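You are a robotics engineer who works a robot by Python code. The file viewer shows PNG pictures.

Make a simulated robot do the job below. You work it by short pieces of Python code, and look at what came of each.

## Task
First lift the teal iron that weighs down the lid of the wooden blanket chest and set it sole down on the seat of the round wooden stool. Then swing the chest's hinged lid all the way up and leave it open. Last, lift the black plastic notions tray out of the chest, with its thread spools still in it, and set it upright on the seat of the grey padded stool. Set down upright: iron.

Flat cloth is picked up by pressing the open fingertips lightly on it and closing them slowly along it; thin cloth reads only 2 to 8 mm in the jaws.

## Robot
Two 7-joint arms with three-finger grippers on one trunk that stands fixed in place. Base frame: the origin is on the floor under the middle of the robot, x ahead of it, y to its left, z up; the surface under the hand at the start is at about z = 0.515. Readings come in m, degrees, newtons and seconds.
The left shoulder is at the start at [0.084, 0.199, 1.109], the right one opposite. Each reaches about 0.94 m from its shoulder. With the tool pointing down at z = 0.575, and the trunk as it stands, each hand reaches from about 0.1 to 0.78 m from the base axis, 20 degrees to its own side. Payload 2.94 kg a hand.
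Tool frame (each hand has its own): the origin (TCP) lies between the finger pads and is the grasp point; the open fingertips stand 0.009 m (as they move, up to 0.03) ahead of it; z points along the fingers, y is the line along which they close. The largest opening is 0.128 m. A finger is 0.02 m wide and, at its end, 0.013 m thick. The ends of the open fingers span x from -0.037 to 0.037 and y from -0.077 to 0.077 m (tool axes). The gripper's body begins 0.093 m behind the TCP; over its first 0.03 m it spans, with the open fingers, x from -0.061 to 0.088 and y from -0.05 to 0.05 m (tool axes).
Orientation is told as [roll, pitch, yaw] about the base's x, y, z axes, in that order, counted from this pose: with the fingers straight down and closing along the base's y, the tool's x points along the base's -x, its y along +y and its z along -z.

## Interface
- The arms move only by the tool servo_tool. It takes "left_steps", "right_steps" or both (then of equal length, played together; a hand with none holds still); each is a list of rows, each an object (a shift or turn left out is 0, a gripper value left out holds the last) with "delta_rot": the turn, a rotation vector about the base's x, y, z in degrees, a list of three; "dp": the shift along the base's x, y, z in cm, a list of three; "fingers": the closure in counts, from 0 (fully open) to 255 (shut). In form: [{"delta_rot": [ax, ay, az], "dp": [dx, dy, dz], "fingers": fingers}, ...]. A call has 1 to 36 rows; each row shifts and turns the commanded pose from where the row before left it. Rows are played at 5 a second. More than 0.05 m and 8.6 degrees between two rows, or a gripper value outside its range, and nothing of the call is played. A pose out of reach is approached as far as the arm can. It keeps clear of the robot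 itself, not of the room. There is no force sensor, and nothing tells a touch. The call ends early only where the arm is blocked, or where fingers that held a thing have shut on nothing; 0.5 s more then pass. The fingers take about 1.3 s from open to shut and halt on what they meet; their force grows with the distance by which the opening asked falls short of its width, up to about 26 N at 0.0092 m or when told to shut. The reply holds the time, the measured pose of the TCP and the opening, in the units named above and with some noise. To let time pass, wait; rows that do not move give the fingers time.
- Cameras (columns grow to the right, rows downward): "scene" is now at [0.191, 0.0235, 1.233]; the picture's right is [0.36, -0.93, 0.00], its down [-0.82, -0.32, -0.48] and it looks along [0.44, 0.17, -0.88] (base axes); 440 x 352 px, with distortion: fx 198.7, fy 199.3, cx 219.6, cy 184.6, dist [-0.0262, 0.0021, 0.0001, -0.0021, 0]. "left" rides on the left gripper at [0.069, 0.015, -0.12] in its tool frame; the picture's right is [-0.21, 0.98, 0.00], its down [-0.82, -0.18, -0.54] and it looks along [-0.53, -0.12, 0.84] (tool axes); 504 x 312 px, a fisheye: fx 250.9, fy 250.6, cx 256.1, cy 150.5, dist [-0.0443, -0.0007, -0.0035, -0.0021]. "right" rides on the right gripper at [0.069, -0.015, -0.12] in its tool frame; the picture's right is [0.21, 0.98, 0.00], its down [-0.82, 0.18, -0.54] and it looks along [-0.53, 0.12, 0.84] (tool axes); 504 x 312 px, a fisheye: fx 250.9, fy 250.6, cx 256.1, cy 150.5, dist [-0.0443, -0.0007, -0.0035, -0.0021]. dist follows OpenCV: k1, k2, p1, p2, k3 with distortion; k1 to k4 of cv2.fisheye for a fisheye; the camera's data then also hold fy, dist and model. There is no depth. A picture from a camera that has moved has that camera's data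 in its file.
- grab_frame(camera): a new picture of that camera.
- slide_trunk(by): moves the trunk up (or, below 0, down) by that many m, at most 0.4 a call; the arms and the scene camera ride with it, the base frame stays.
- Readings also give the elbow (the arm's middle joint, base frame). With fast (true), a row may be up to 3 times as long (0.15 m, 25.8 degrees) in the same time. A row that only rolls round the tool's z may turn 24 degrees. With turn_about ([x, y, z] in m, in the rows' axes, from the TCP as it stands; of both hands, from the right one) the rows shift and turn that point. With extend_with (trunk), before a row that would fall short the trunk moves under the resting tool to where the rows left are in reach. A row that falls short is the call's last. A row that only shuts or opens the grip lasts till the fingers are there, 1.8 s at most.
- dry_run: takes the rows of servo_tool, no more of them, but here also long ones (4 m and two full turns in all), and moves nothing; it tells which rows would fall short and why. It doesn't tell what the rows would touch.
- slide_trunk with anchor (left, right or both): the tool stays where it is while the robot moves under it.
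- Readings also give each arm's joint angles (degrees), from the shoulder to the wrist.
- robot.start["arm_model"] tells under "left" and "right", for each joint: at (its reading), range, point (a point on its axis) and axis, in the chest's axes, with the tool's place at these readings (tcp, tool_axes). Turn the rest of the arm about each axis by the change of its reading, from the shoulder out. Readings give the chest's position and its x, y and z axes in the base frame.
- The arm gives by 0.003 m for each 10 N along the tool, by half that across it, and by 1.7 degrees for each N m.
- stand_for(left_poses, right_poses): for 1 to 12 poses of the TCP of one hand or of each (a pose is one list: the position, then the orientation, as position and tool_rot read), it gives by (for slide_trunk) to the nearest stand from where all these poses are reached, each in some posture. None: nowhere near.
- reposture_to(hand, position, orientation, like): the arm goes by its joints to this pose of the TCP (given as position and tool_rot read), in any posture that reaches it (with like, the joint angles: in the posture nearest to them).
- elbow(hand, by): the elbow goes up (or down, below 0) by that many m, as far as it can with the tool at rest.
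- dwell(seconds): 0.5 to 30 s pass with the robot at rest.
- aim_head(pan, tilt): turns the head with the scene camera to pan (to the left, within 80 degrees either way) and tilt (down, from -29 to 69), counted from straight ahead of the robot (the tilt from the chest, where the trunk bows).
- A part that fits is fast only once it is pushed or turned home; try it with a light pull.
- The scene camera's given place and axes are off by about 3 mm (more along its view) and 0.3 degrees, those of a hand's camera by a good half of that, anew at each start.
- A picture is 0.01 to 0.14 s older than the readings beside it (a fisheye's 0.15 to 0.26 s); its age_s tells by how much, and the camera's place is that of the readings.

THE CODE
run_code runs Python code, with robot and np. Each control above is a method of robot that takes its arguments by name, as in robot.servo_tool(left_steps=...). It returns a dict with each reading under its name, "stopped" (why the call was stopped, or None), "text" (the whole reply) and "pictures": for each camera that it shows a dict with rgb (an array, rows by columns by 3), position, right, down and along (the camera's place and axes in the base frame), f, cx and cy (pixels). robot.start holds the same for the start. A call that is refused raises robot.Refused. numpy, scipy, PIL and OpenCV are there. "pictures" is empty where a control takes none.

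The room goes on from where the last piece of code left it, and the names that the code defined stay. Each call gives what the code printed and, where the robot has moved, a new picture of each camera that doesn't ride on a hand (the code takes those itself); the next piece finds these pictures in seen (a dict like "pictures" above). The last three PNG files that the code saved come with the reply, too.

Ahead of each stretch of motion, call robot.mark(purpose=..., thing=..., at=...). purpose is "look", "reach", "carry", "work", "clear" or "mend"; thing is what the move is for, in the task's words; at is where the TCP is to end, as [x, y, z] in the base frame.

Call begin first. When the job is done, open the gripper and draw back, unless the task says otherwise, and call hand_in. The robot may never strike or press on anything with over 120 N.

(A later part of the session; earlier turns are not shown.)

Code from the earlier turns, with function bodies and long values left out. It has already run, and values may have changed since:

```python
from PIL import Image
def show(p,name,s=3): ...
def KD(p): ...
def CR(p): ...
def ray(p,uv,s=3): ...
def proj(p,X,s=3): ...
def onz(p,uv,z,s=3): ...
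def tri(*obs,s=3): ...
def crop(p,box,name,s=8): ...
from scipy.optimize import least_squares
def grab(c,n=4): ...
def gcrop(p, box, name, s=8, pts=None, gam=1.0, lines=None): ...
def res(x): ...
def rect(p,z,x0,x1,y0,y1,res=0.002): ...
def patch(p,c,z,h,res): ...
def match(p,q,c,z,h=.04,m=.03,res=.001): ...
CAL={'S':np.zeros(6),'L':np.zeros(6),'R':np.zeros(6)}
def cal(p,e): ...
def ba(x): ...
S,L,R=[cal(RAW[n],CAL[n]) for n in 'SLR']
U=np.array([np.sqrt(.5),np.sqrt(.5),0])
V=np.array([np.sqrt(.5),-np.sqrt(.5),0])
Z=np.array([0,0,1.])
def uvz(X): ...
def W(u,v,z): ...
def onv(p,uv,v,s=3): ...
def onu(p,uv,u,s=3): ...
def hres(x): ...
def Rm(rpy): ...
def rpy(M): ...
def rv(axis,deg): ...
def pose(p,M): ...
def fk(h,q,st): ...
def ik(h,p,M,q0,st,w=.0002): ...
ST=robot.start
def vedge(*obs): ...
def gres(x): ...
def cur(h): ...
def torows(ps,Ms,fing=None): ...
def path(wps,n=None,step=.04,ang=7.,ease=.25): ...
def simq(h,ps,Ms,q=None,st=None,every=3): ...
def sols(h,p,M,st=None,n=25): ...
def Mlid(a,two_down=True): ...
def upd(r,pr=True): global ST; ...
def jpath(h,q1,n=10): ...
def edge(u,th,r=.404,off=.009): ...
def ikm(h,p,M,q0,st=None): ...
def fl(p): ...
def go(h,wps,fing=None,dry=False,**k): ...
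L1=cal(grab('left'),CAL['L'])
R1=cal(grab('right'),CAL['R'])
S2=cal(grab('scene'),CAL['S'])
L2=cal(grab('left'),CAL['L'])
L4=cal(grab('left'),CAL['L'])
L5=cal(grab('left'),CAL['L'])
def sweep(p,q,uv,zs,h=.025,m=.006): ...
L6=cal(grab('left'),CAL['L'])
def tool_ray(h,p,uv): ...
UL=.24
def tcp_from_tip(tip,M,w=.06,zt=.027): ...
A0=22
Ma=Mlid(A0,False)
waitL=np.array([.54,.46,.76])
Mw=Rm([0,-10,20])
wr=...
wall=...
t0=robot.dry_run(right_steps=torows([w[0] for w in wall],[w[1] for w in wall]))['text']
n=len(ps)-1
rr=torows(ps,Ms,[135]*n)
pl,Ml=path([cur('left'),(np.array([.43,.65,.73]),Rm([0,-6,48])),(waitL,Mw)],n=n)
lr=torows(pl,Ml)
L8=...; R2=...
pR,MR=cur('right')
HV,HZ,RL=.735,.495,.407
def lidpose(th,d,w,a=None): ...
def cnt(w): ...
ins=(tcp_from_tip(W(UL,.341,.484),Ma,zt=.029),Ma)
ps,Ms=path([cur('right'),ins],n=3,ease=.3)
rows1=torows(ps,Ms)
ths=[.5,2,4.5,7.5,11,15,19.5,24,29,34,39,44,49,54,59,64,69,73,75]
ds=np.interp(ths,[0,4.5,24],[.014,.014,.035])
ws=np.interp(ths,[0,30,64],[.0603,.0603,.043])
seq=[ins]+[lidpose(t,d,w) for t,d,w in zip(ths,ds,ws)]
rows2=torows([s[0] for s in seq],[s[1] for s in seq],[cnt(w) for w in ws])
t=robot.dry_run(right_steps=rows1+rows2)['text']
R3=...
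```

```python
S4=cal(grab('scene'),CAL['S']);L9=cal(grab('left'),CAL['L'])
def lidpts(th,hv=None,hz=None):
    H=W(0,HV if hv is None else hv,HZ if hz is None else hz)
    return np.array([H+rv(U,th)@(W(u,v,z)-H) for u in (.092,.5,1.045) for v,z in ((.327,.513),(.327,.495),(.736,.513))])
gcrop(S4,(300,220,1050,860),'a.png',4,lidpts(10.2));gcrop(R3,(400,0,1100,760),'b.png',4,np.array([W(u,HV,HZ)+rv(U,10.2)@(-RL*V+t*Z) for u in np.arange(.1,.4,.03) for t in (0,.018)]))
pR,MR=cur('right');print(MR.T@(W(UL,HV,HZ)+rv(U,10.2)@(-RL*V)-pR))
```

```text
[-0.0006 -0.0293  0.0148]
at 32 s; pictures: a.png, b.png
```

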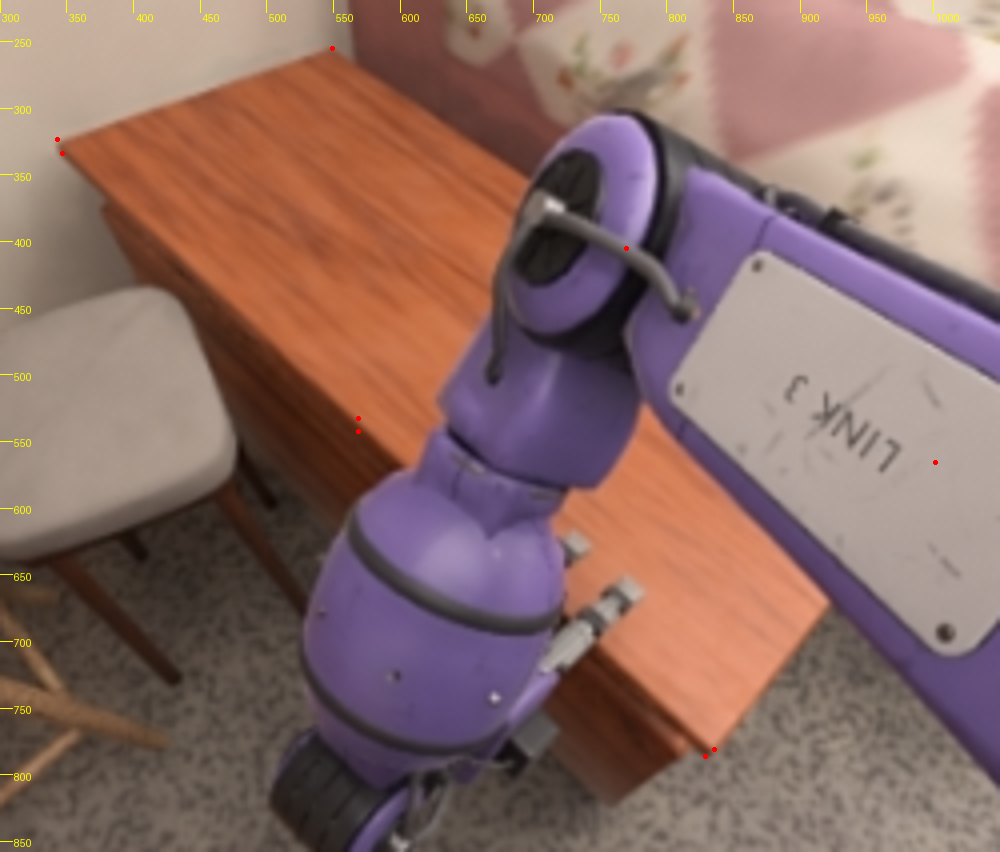

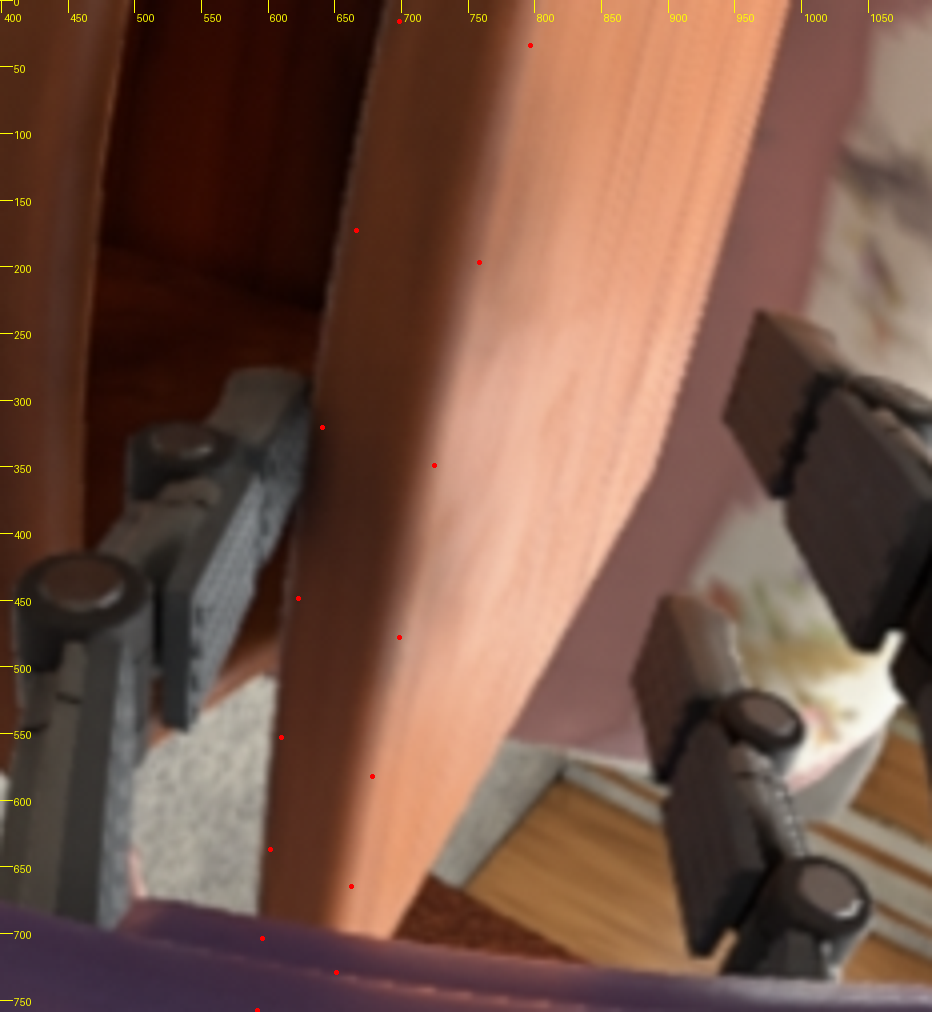

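```python
ths=[13.5,17.5,22,27,32,37,42,47,52,57,62,66.5,70.5,73.5,75]
ds=np.interp(ths,[11,35,75],[.020,.021,.030]);ws=np.interp(ths,[0,30,64],[.0603,.0603,.040])
seq2=[seq[5]]+[lidpose(t,d,w) for t,d,w in zip(ths,ds,ws)]
rows=torows([s[0] for s in seq2],[s[1] for s in seq2],[cnt(w) for w in ws])
ext=[seq2[-1]]+[lidpose(t,.03,.04) for t in range(80,111,5)]
t=robot.dry_run(right_steps=rows+torows([s[0] for s in ext],[s[1] for s in ext]))['text'];print(t)
if 'every row' in t:
    upd(robot.servo_tool(right_steps=rows));print(uvz(cur('right')[0]-seq2[-1][0]))
    R4=cal(grab('right'),CAL['R']);S5=cal(grab('scene'),CAL['S']);L10=cal(grab('left'),CAL['L'])
    def edgepts(th): return np.array([W(u,HV,HZ)+rv(U,th)@(-RL*V+t*Z) for u in np.arange(.1,.4,.03) for t in (0,.018)])
    gcrop(R4,(0,0,1512,936),'a.png',3,edgepts(75));gcrop(S5,(0,0,1320,1056),'b.png',3,lidpts(75));gcrop(L10,(0,0,1512,936),'c.png',3,lidpts(75))
```

```text
every row is in reach
t: 35.3
left_position: [0.54, 0.4586, 0.759]
left_tool_rot: [0.0, -10.0, 20.1]
left_width: 0.0825
left_joint angles: [31.3, 90.3, -5.9, 105.0, 77.1, -73.5, 46.0]
left_elbow: [0.1875, 0.5515, 1.0524]
right_position: [0.6207, -0.2829, 0.8971]
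right_tool_rot: [28.4, 0.1, -134.7]
right_width: 0.0407
right_joint angles: [121.5, 84.8, -86.1, 117.6, -110.2, 87.4, 17.1]
right_elbow: [0.3457, -0.4729, 1.1621]
right joints allow a turn about the tool's z of: [160.0, -20.0]
trunk travel left (down, up): [-0.293, 0.254]
chest position: [0.0739, 0.0005, 1.0898]
chest axes: [[0.8201, -0.0002, -0.5723], [0.0, 1.0, -0.0004], [0.5723, 0.0004, 0.8201]]
head pan, tilt: [0.0, 59.9]
[-0.0011 -0.0019  0.0029]
at 35 s; pictures: scene, a.png, b.png, c.png
```

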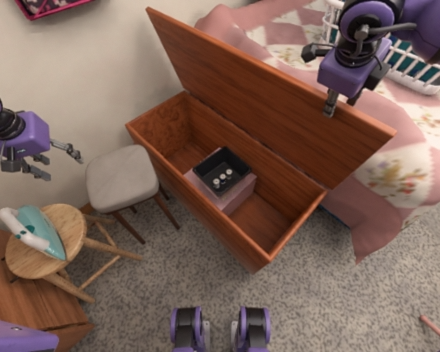

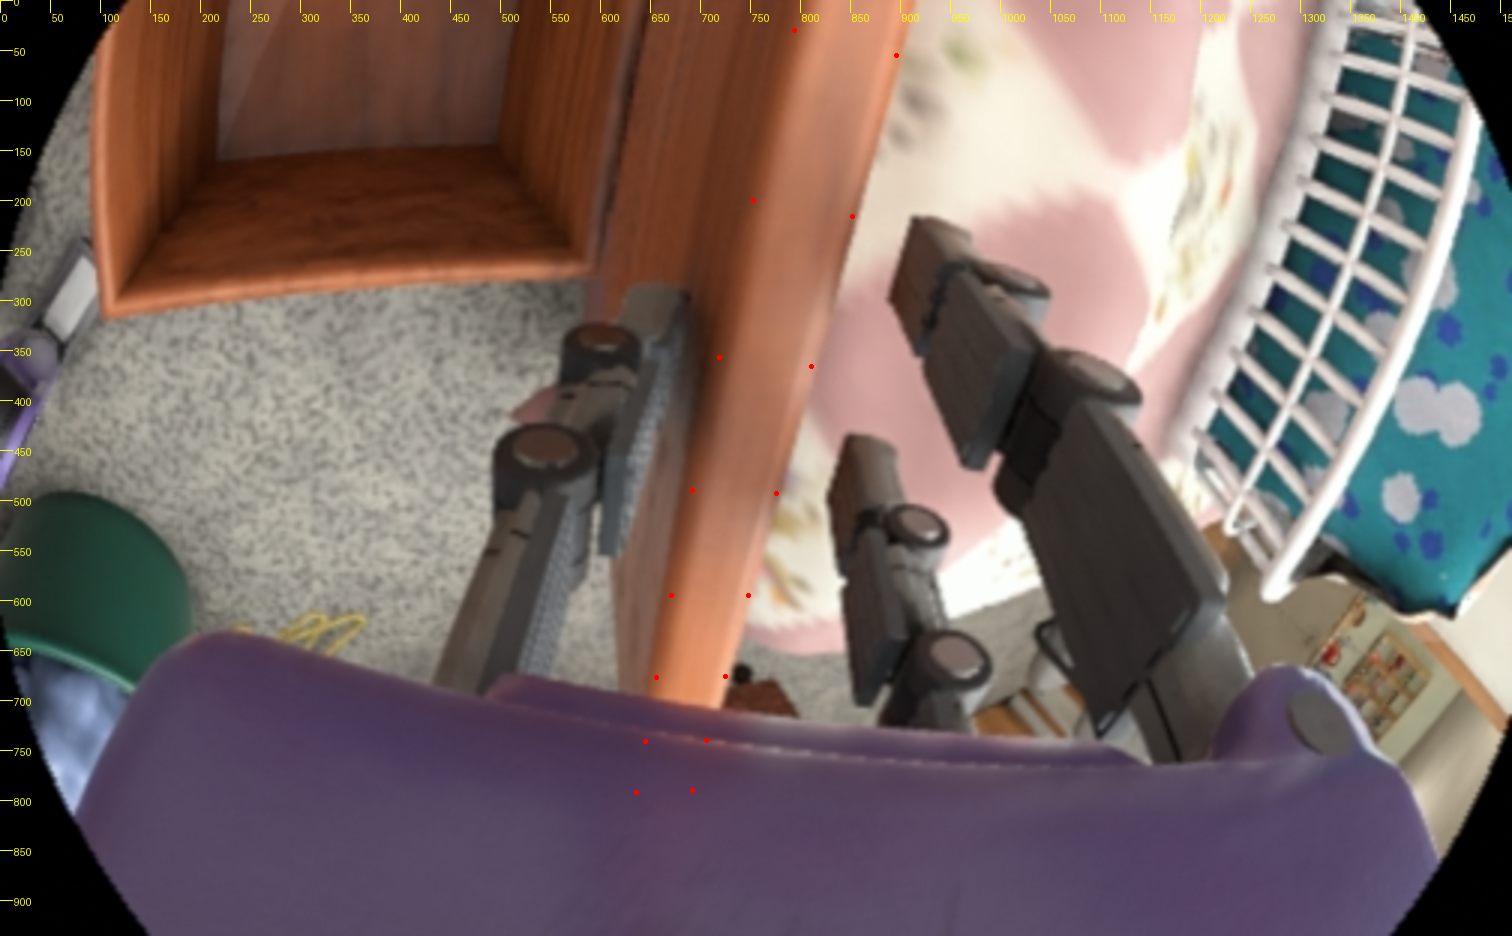

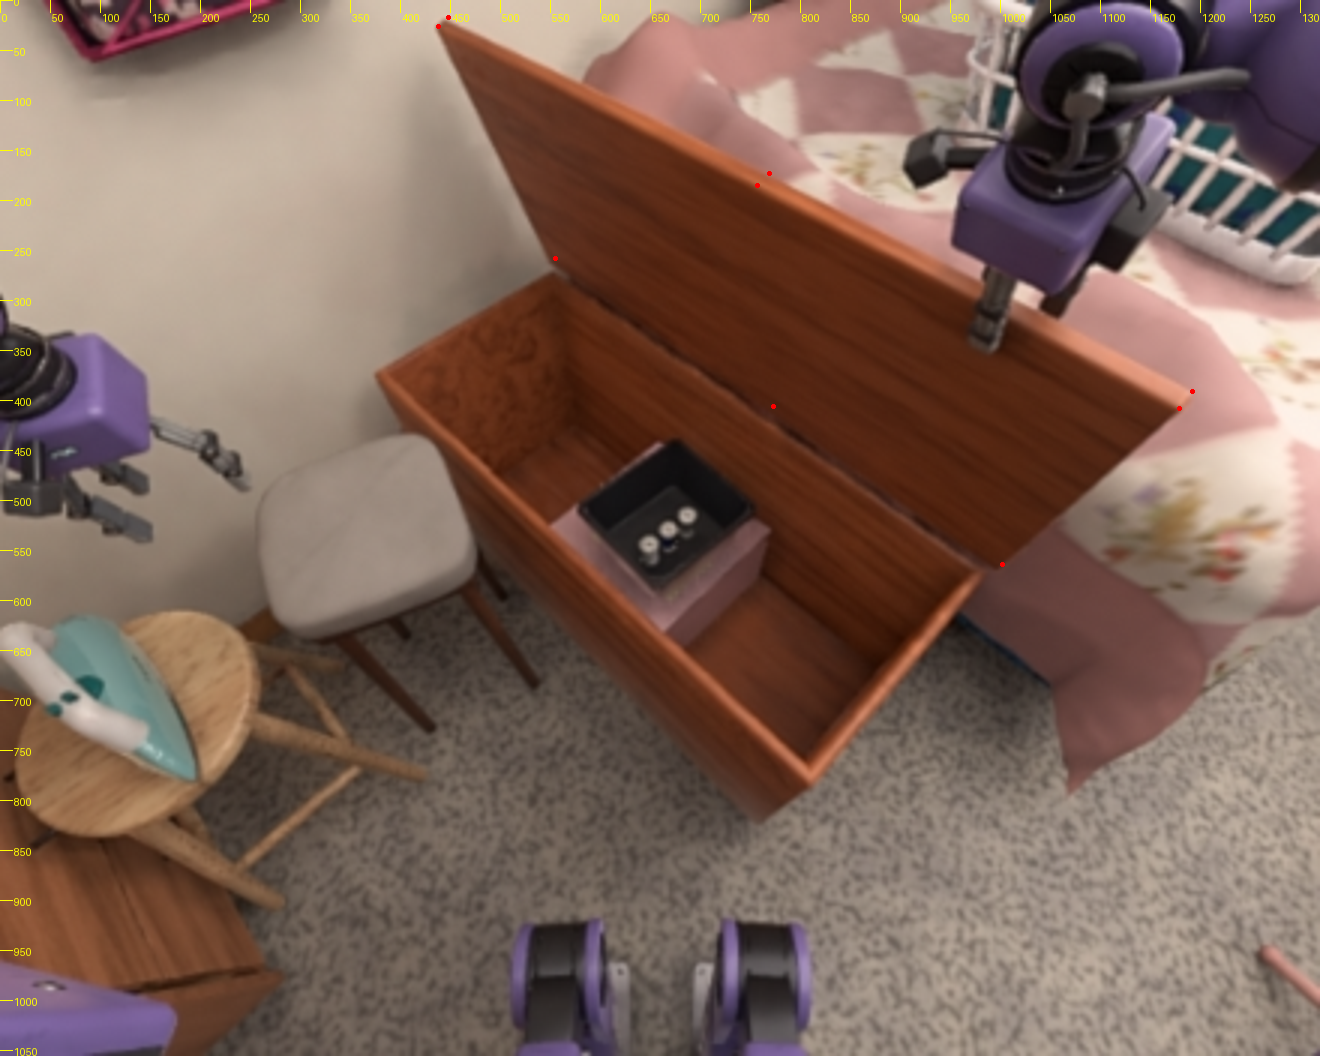

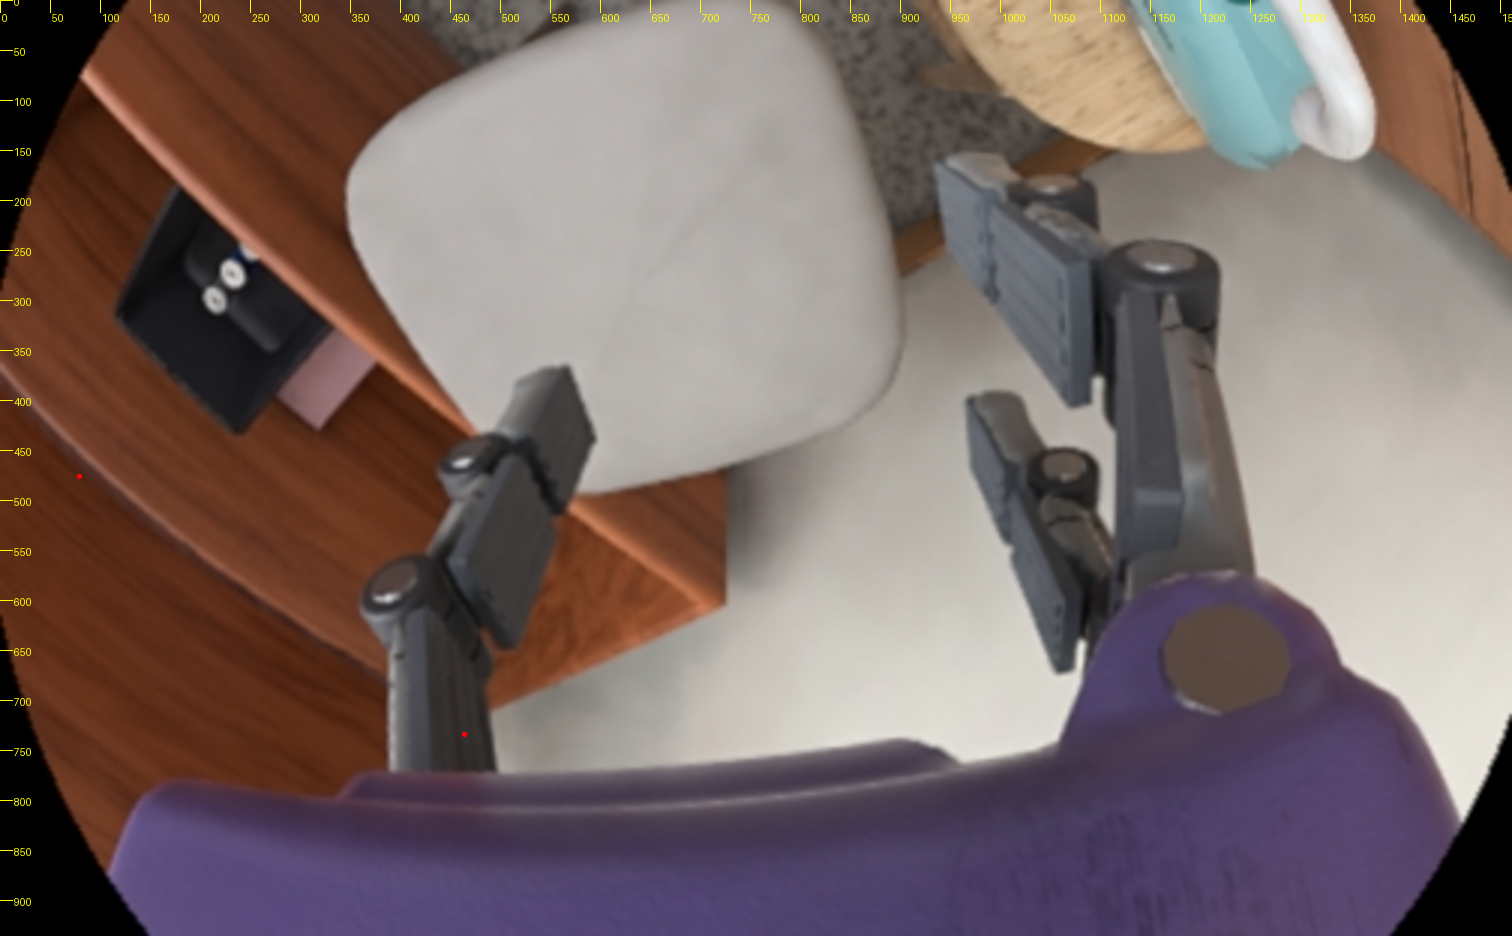

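```python
last=seq2[-1]
def swing(ths,d=.03,w=.04):
    global last
    s=[last]+[lidpose(t,d,w) for t in ths];last=s[-1]
    r=upd(robot.servo_tool(right_steps=torows([a[0] for a in s],[a[1] for a in s])),False)
    print(r['stopped'],ST['right_width'],ST['right_joint angles'],uvz(cur('right')[0]-last[0]),rpy(last[1]),ST['right_tool_rot'])
    Rr=cal(grab('right'),CAL['R']);gcrop(Rr,(300,0,1300,800),'a.png',3,edgepts(ths[-1]));return Rr
R5=swing([77.5,81.5,85.5,89,92,94])
```

```text
stopped in row 5 (right hand): the arm was blocked; the commanded pose is now the measured one 0.0462 [119.7, 84.4, -82.7, 100.7, -97.4, 84.4, -1.3] [ 0.0006 -0.0814 -0.0039] [  19.12    0.   -135.  ] [17.1, -0.9, -134.2]
at 37 s; pictures: scene, a.png
```

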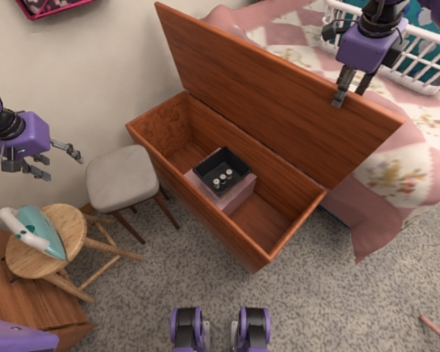

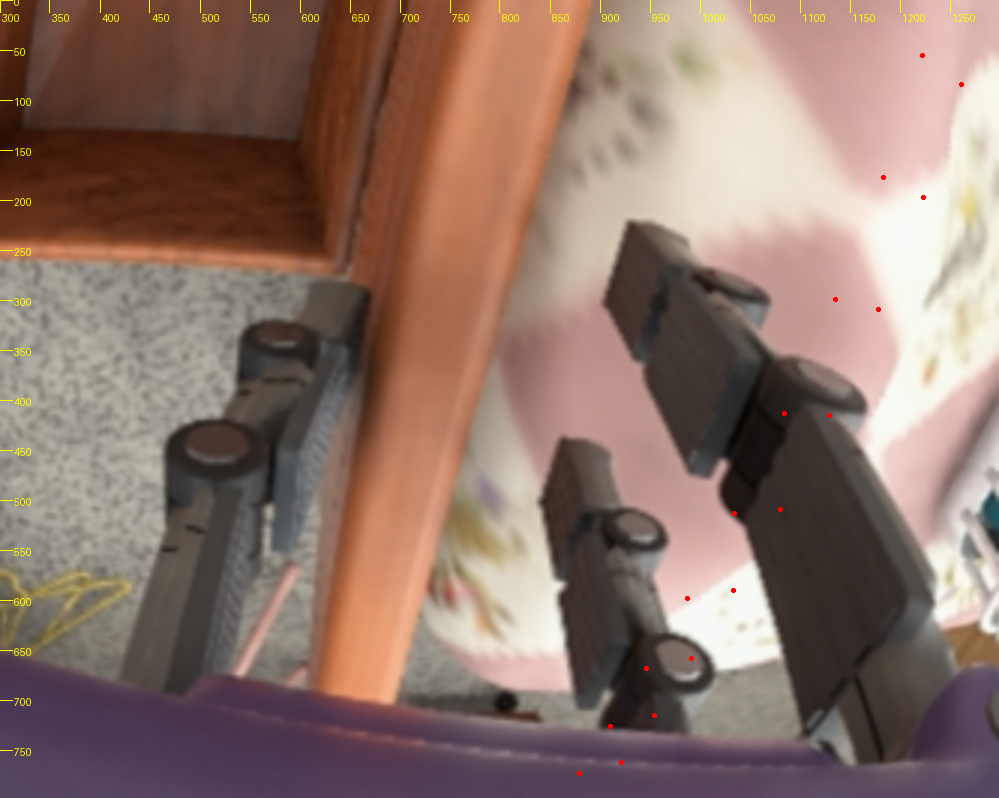

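```python
print(ST['text'])
S6=cal(grab('scene'),CAL['S']);L11=cal(grab('left'),CAL['L'])
gcrop(S6,(0,0,1320,1056),'b.png',3,lidpts(82));gcrop(R5,(0,0,1512,936),'a.png',3,edgepts(82))
d=np.abs(L11['rgb'].astype(int)-L10['rgb']).astype(np.uint8);d2=np.abs(S6['rgb'].astype(int)-S5['rgb']).astype(np.uint8)
im=np.zeros((352,944,3),np.uint8);im[:312,:504]=np.clip(d*3.,0,255);im[:,504:]=np.clip(d2*3.,0,255);Image.fromarray(im).resize((1888,704)).save('c.png')
```

```text
t: 36.6
left_position: [0.5387, 0.4597, 0.758]
left_tool_rot: [0.0, -10.0, 20.1]
left_width: 0.0825
left_joint angles: [31.5, 90.2, -6.0, 105.0, 77.1, -73.6, 46.0]
left_elbow: [0.1875, 0.5515, 1.0524]
right_position: [0.6575, -0.3173, 0.9011]
right_tool_rot: [17.1, -0.9, -134.2]
right_width: 0.0462
right_joint angles: [119.7, 84.4, -82.7, 100.7, -97.4, 84.4, -1.3]
right_elbow: [0.3472, -0.4729, 1.1558]
right joints allow a turn about the tool's z of: [170.0, -60.0]
trunk travel left (down, up): [-0.292, 0.255]
chest position: [0.0721, 0.0018, 1.0915]
chest axes: [[0.8211, -0.0011, -0.5708], [0.0, 1.0, -0.0019], [0.5708, 0.0016, 0.8211]]
head pan, tilt: [0.0, 59.9]
stopped in row 5 (right hand): the arm was blocked; the commanded pose is now the measured one
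at 37 s; pictures: b.png, a.png, c.png
```

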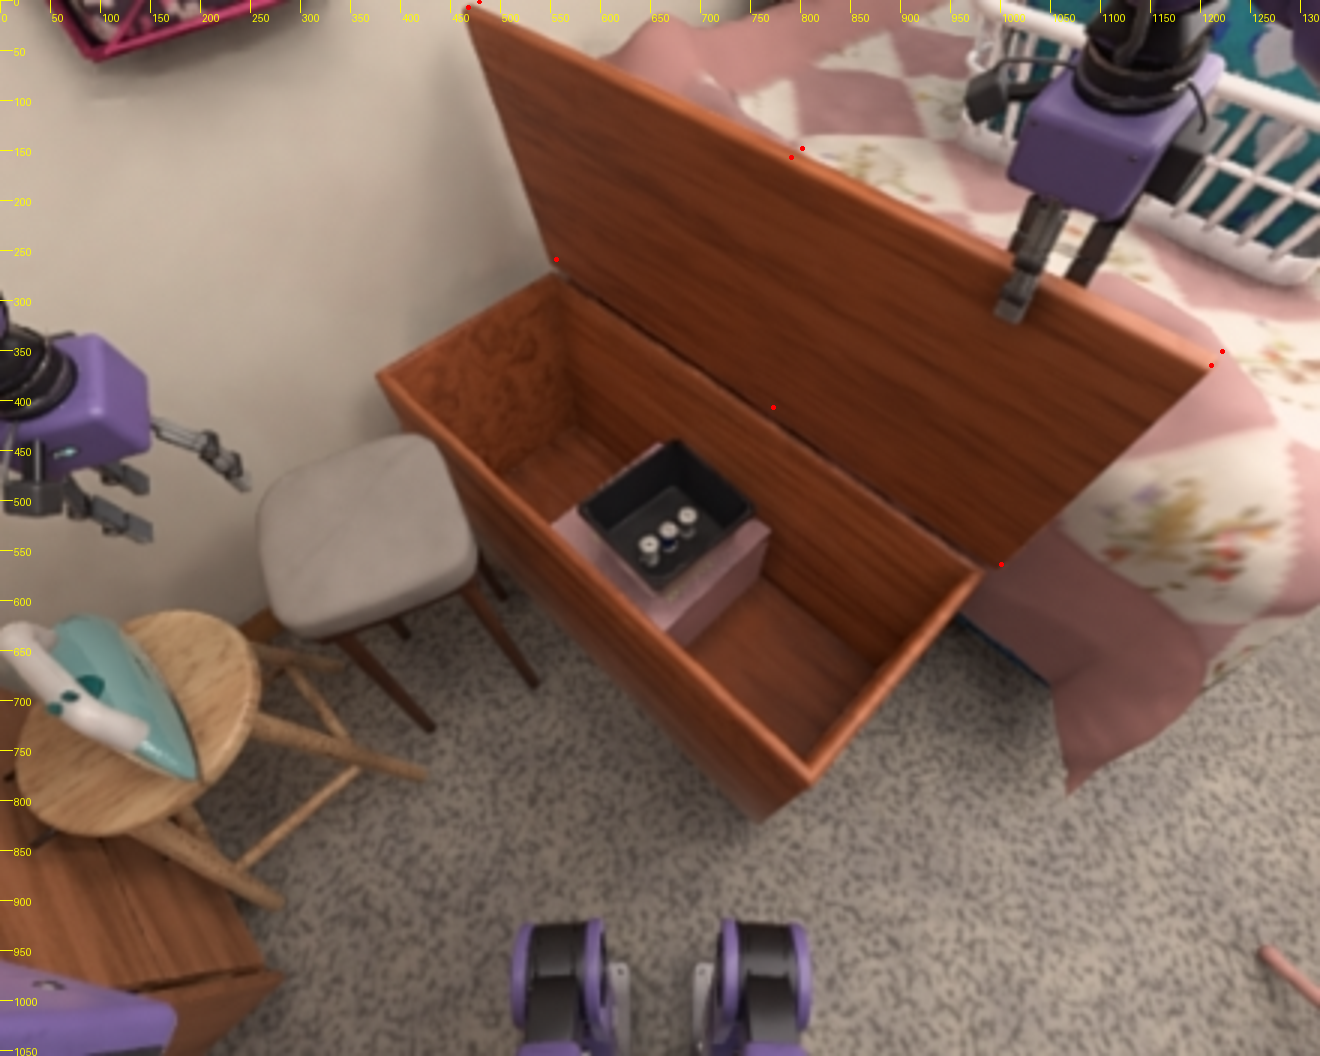

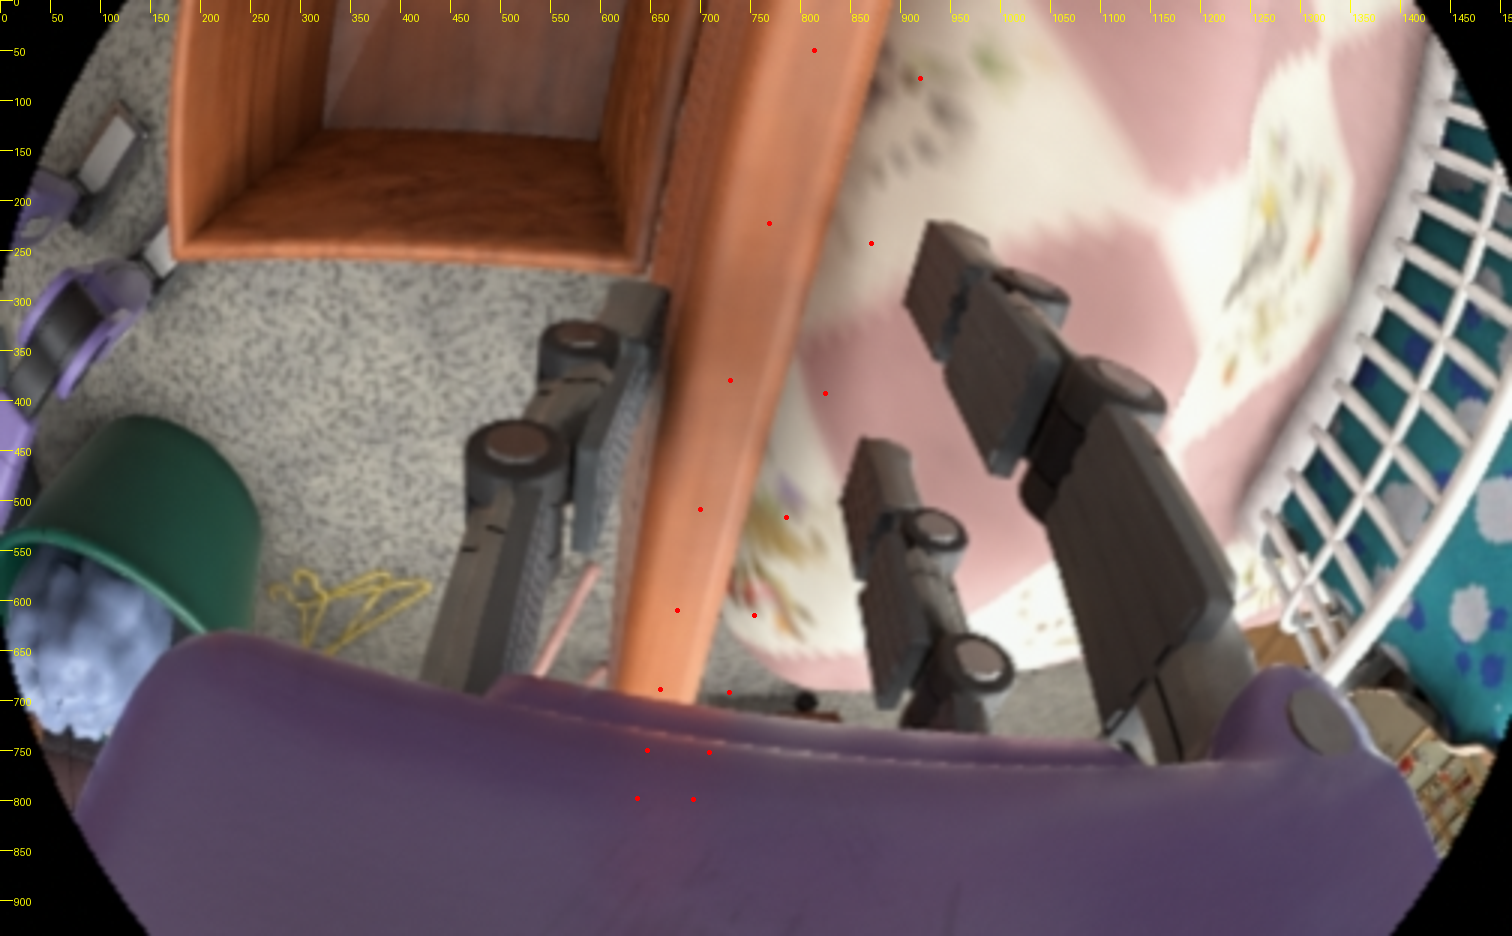

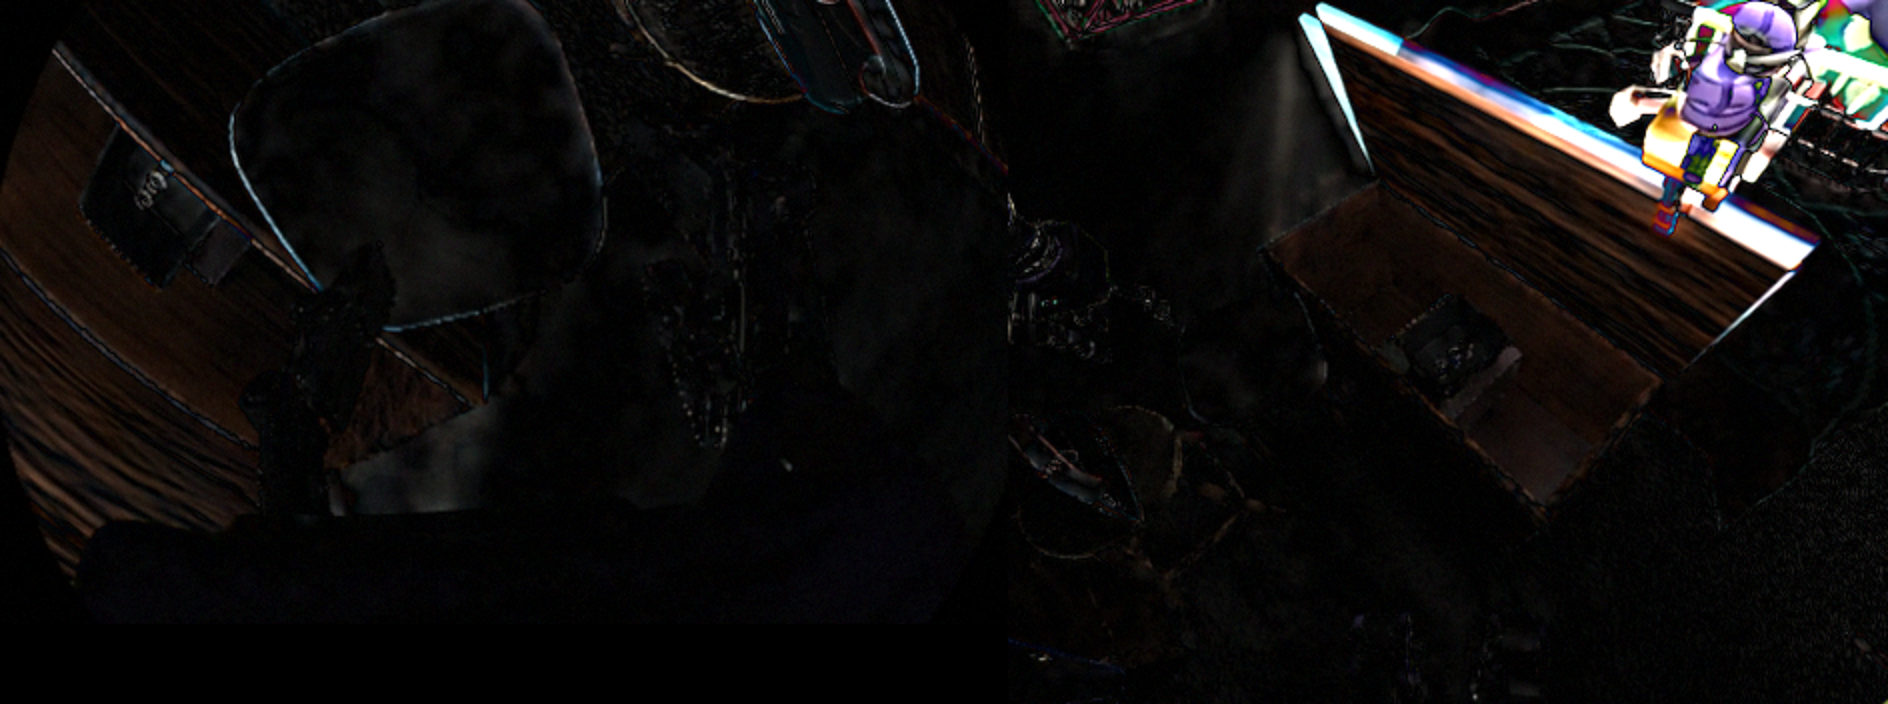

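```python
robot.mark(purpose='clear',thing="chest's hinged lid",at=fl(cur('right')[0]))
upd(robot.servo_tool(right_steps=[{'fingers':95}]))
R6=cal(grab('right'),CAL['R']);S7=cal(grab('scene'),CAL['S'])
gcrop(R6,(0,0,1512,936),'a.png',3,edgepts(80.5));gcrop(S7,(400,0,1320,640),'b.png',4,lidpts(80.5))
```

```text
t: 37.2
left_position: [0.5388, 0.4584, 0.7585]
left_tool_rot: [0.1, -9.9, 20.1]
left_width: 0.0825
left_joint angles: [31.3, 90.2, -5.9, 105.0, 77.1, -73.6, 46.0]
left_elbow: [0.1875, 0.5515, 1.0524]
right_position: [0.662, -0.3224, 0.9028]
right_tool_rot: [18.6, -0.6, -133.9]
right_width: 0.0804
right_joint angles: [119.7, 84.8, -82.8, 101.3, -99.2, 83.9, -1.0]
right_elbow: [0.3465, -0.4725, 1.1585]
right joints allow a turn about the tool's z of: [170.0, -60.0]
trunk travel left (down, up): [-0.292, 0.255]
chest position: [0.0745, 0.0005, 1.0911]
chest axes: [[0.82, 0.0, -0.5724], [0.0, 1.0, -0.0001], [0.5724, 0.0001, 0.82]]
head pan, tilt: [0.0, 59.9]
at 37 s; pictures: scene, a.png, b.png
```

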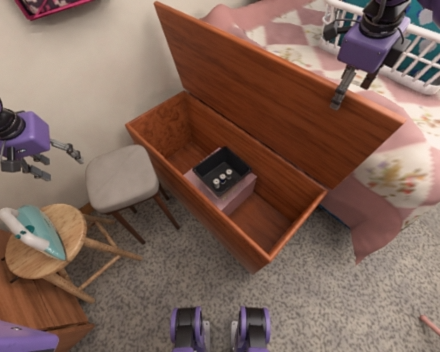

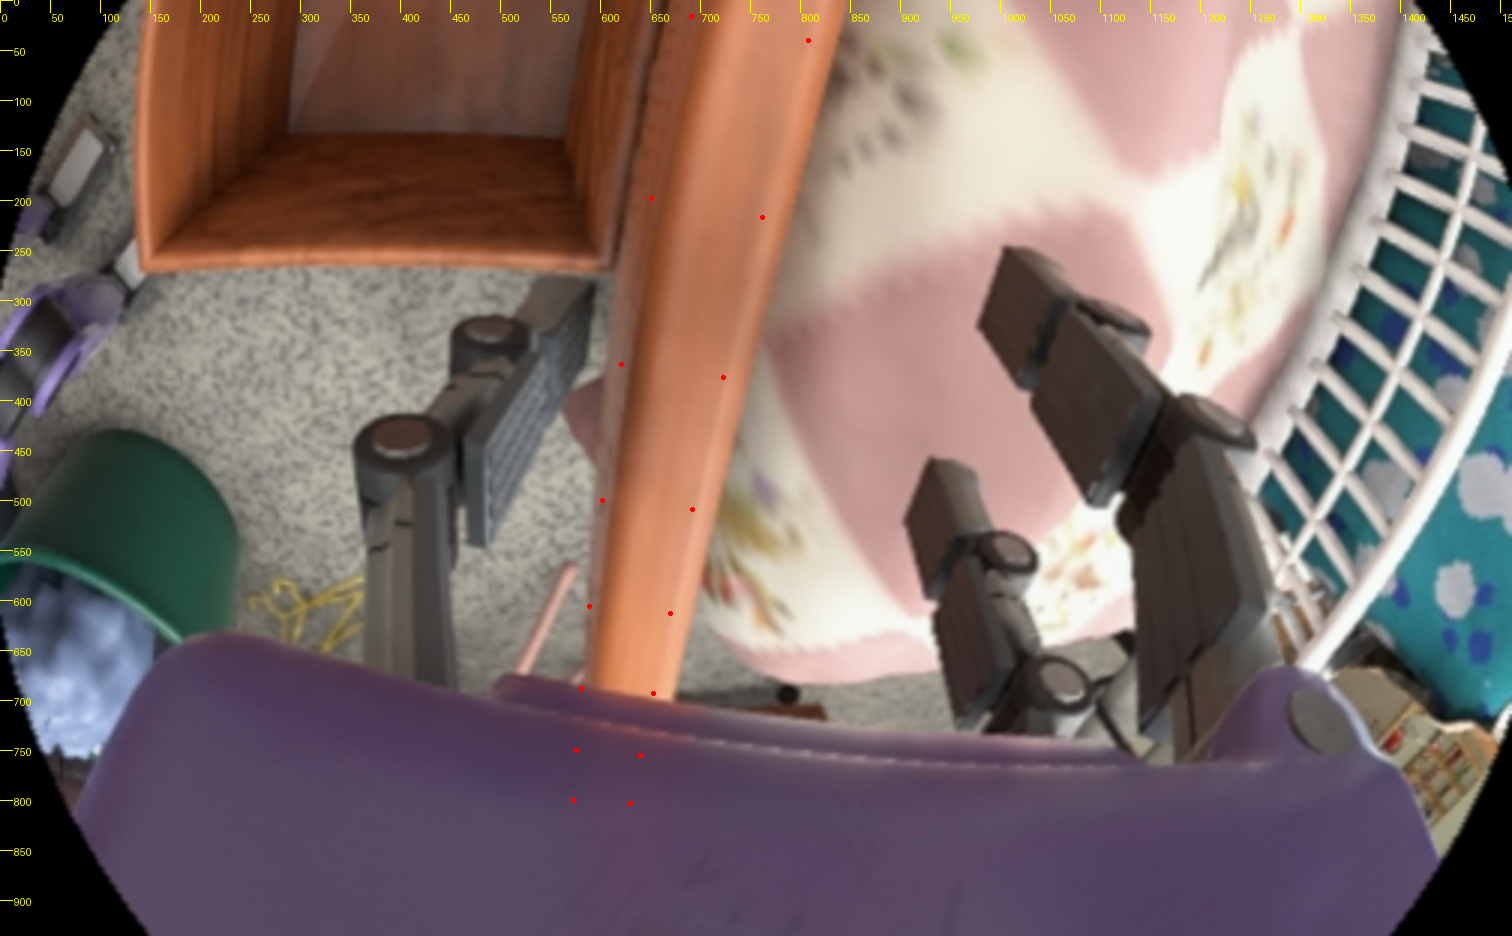

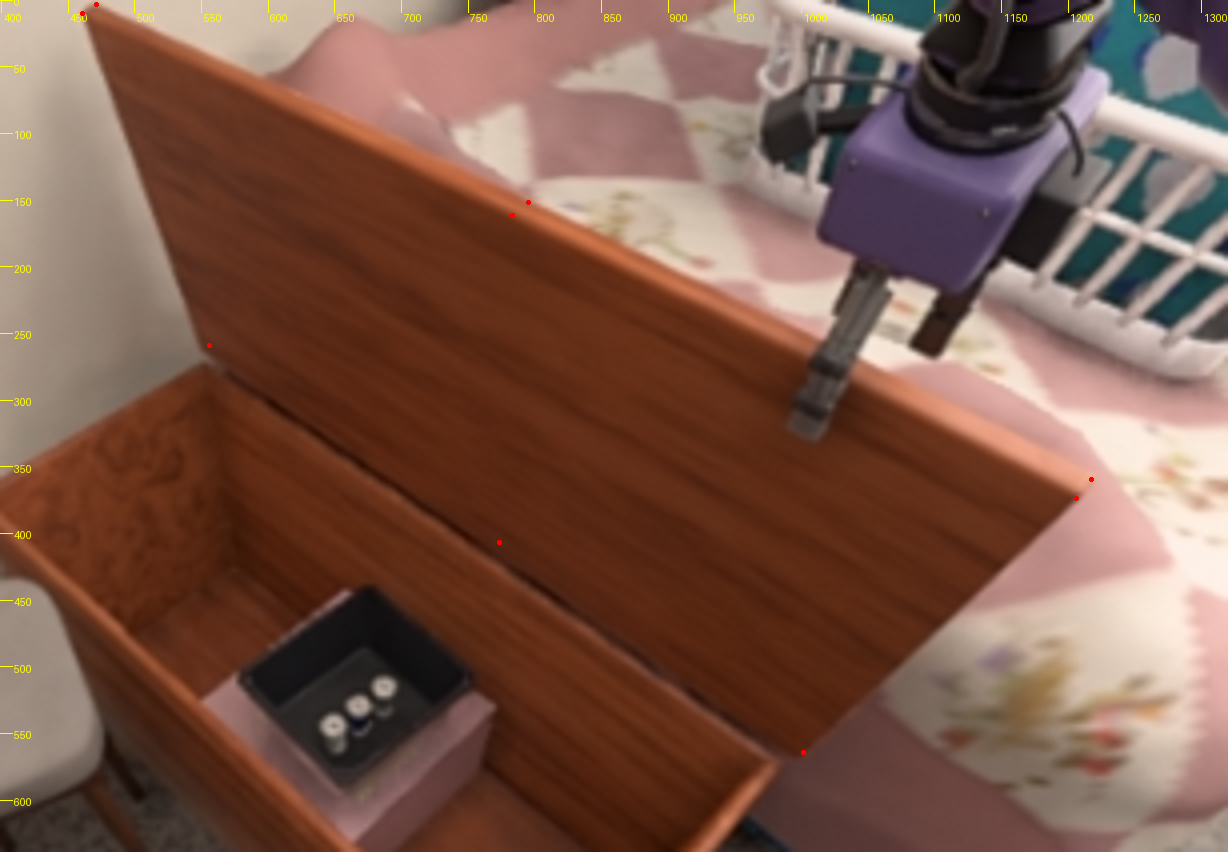

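```python
L11=cal(grab('left',6),CAL['L']);S7=cal(grab('scene',6),CAL['S'])
gcrop(S7,(530,420,800,660),'a.png',12,gam=.55);gcrop(L11,(90,160,400,460),'b.png',10,gam=.55)
```

```text
at 37 s; pictures: a.png, b.png
```

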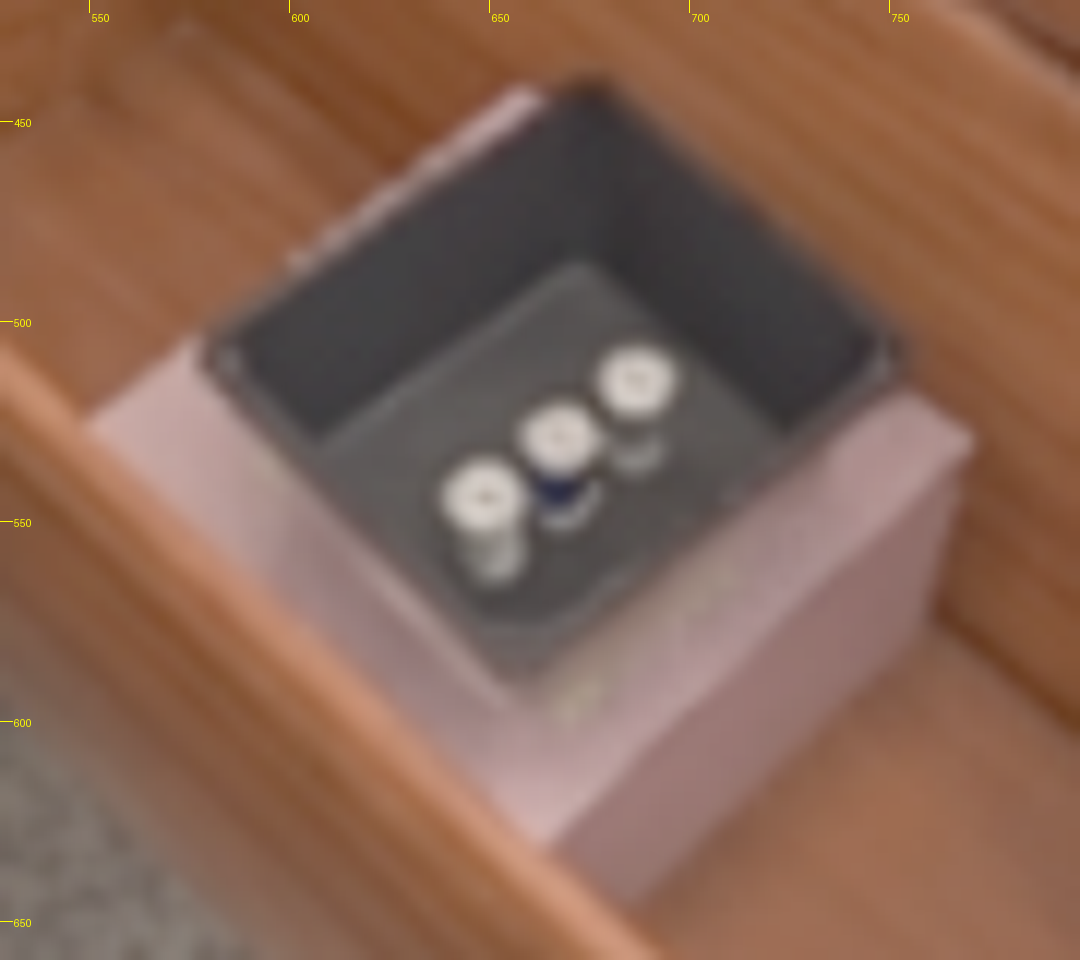

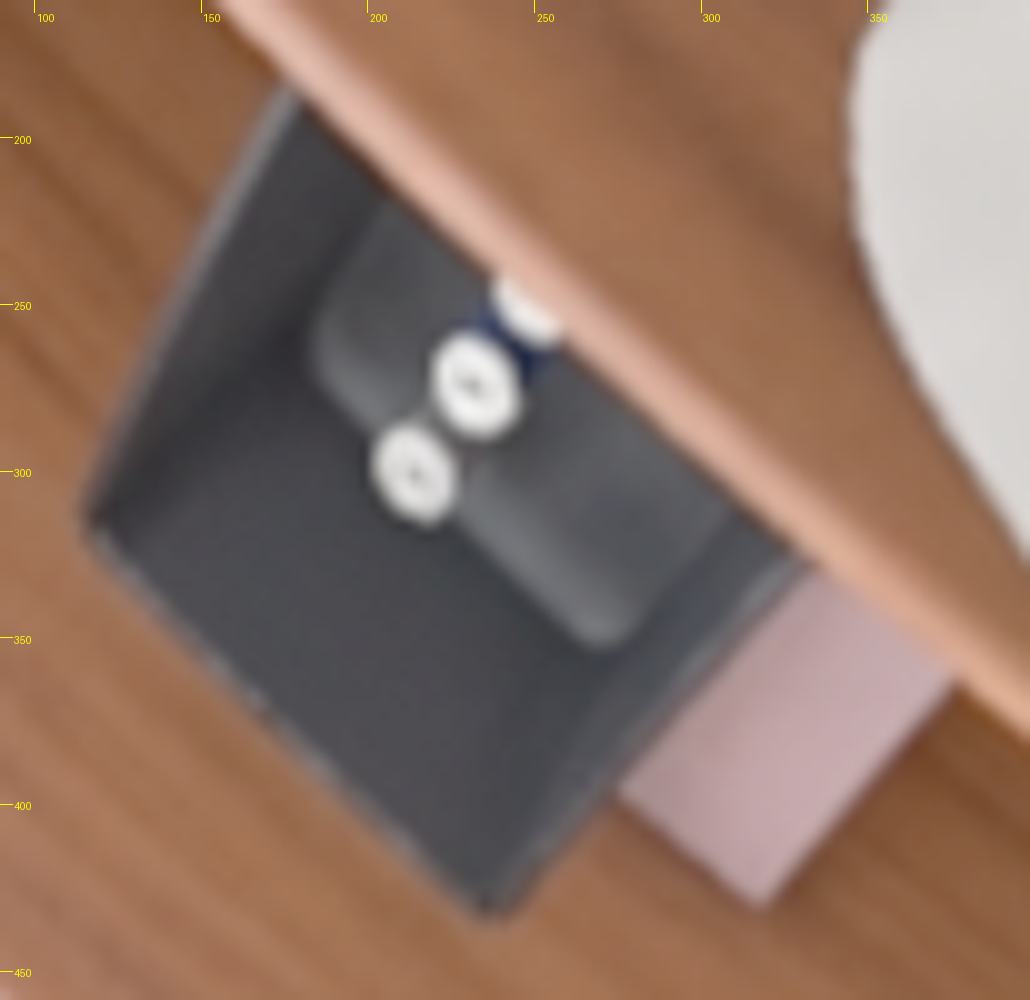

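```python
def T(*o):
    X,e=tri(*o);return uvz(X),e
print('back far',T((S7,(677,436)),(L11,(238,438))))
print('back near',T((S7,(757,508)),(L11,(111,316))))
print('spool3',T((S7,(687,515)),(L11,(214,300))))
print('spool2',T((S7,(667.5,529)),(L11,(232,274))))
print('floor corner',T((S7,(673,483)),(L11,(271,355))))
print('quilt corner',T((S7,(659,440)),(L11,(318,432))))
```

```text
back far (array([0.6373, 0.6754, 0.3772]), [0.0006, 0.0006])
back near (array([0.4323, 0.6575, 0.381 ]), [0.0011, 0.0011])
spool3 (array([0.5286, 0.5912, 0.3255]), [0.0001, 0.0001])
spool2 (array([0.5322, 0.5458, 0.3257]), [0.0001, 0.0001])
floor corner (array([0.6165, 0.6462, 0.2816]), [0.0017, 0.0017])
quilt corner (array([0.7195, 0.7105, 0.27  ]), [0.0009, 0.0009])
at 37 s; pictures: none, as the robot has not moved
```

```python
ff=onz(S7,(574,509),.379);fn=onz(S7,(655,592),.379);print(uvz(ff),uvz(fn),uvz(onz(S7,(649,544),.3256)))
print('chest inner',uvz(onz(S7,(548,522),.495)),uvz(onz(S7,(680,641),.495)))
print('rack',onz(R1,(565,600),0),'bin',onz(R1,(312,260),0),tri((R1,(195,400)),(R5,(130,585))))
gob2=[(S,[(500,380),(540,378),(580,378),(448,425)]),(L,[(930,262),(900,402),(860,428),(690,367),(740,416)]),(L1,[(800,535),(900,567),(705,330),(725,225),(1150,375)]),(L8,[(400,322),(445,395),(680,482),(780,452),(868,130),(895,250)]),(L2,[(1420,180),(1440,420),(1400,490)]),(L4,[(1320,140),(1420,400),(1370,480)]),(L5,[(45,160),(60,455)])]
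gob=gob2;f=least_squares(gres,[.65,.44,.53,25,.14]);print(f.x,f.fun);gs=f.x
print('seat centre',tri((L8,(632,291)),(L1,(915,372)),(L,(815,312))))
Mt=Rm([0,0,40]);GT=W(.553,.44,.363)
for lean in (0,6,12):
    M=rv(rv(Z,40)@np.array([0,-1.,0]),lean)@Mt
    print(lean,robot.stand_for(left_poses=[pose(GT,M)])['text'],robot.stand_for(left_poses=[pose(GT,M),pose(GT+.33*Z,M),pose([.598,.51,.63],rv(Z,-15)@M)])['text'])
```

```text
[0.647  0.4384 0.379 ] [0.4412 0.4262 0.379 ] [0.5333 0.5017 0.3256]
chest inner [0.5855 0.356  0.495 ] [0.3276 0.3603 0.495 ]
rack [ 0.1107 -1.0541  0.    ] bin [-0.2394 -0.4145  0.    ] (array([ 0.0735, -0.313 ,  0.5869]), [0.0199, 0.0199])
[ 0.6519  0.4101  0.5394 18.2774  0.1237] [-0.0098 -0.0042 -0.0004  0.0073  0.0103 -0.0018  0.0051  0.005  -0.0082
  0.003  -0.0045  0.001   0.0091 -0.0009  0.0022 -0.0021  0.004  -0.0064
  0.0089  0.0135  0.0308 -0.0145 -0.0077  0.0113 -0.0045 -0.0023 -0.0505
  0.0064]
seat centre (array([0.6533, 0.4124, 0.5154]), [0.004, 0.0032, 0.0069])
0 by: -0.2 by: None
6 by: -0.2 by: None
12 by: -0.2 by: None
at 37 s; pictures: scene
```

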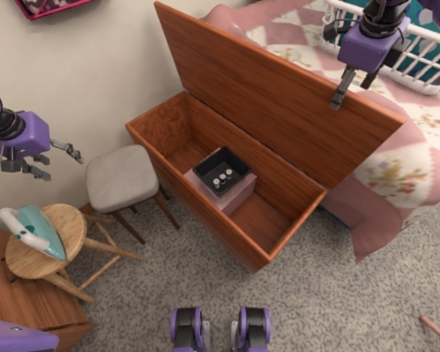

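```python
for nm,p in [('lift',pose(GT+.33*Z,Mt)),('lift.2',pose(GT+.2*Z,Mt)),('place',pose([.598,.51,.63],rv(Z,-15)@Mt))]: print(nm,robot.stand_for(left_poses=[p])['text'],robot.stand_for(left_poses=[pose(GT,Mt),p])['text'])
from scipy.spatial import ConvexHull
from scipy.ndimage import map_coordinates
def seat(x):
    cx,cy,zt,yaw,a,n,rr,dome=x;P=[]
    t=np.linspace(0,2*np.pi,120,endpoint=False);k=(abs(np.cos(t))**n+abs(np.sin(t))**n)**(-1/n)
    for ph in np.linspace(-.3,np.pi/2,9):
        r=(a-rr+rr*np.cos(ph))*k;P.append(np.c_[r*np.cos(t),r*np.sin(t),np.full(120,zt-rr+rr*np.sin(ph))])
    return np.vstack(P)@rv(Z,yaw).T+[cx,cy,0]
x=np.array([.6445,.4105,.535,25,.135,5,.02,0])
views={'L':L,'L1':L1,'L8':L8,'L2':L2,'L4':L4,'L5':L5,'L6':L6,'S':S,'S2':S2}
def sil_pts(p,x):
    P=seat(x);c=P.mean(0);z=c-p['position'];z/=np.linalg.norm(z);e1=np.cross(z,Z);e1/=np.linalg.norm(e1);e2=np.cross(z,e1)
    D=P-p['position'];q=np.c_[D@e1,D@e2]/(D@z)[:,None];h=ConvexHull(q);return P[h.vertices],h,(e1,e2,z)
ims=[]
for n in ['L1','L8','L2','L4','L5','L6']:
    p=views[n];gcrop(p,(0,0,1512,936),'t.jpg',2,sil_pts(p,x)[0][::3]);ims.append(np.array(Image.open('t.jpg')))
Image.fromarray(np.vstack([np.hstack(ims[i:i+2]) for i in (0,2,4)])).save('a.png')
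```

```text
lift by: 0.0 by: None
lift.2 by: -0.1 by: None
place by: -0.2 by: -0.2
at 37 s; pictures: scene
```

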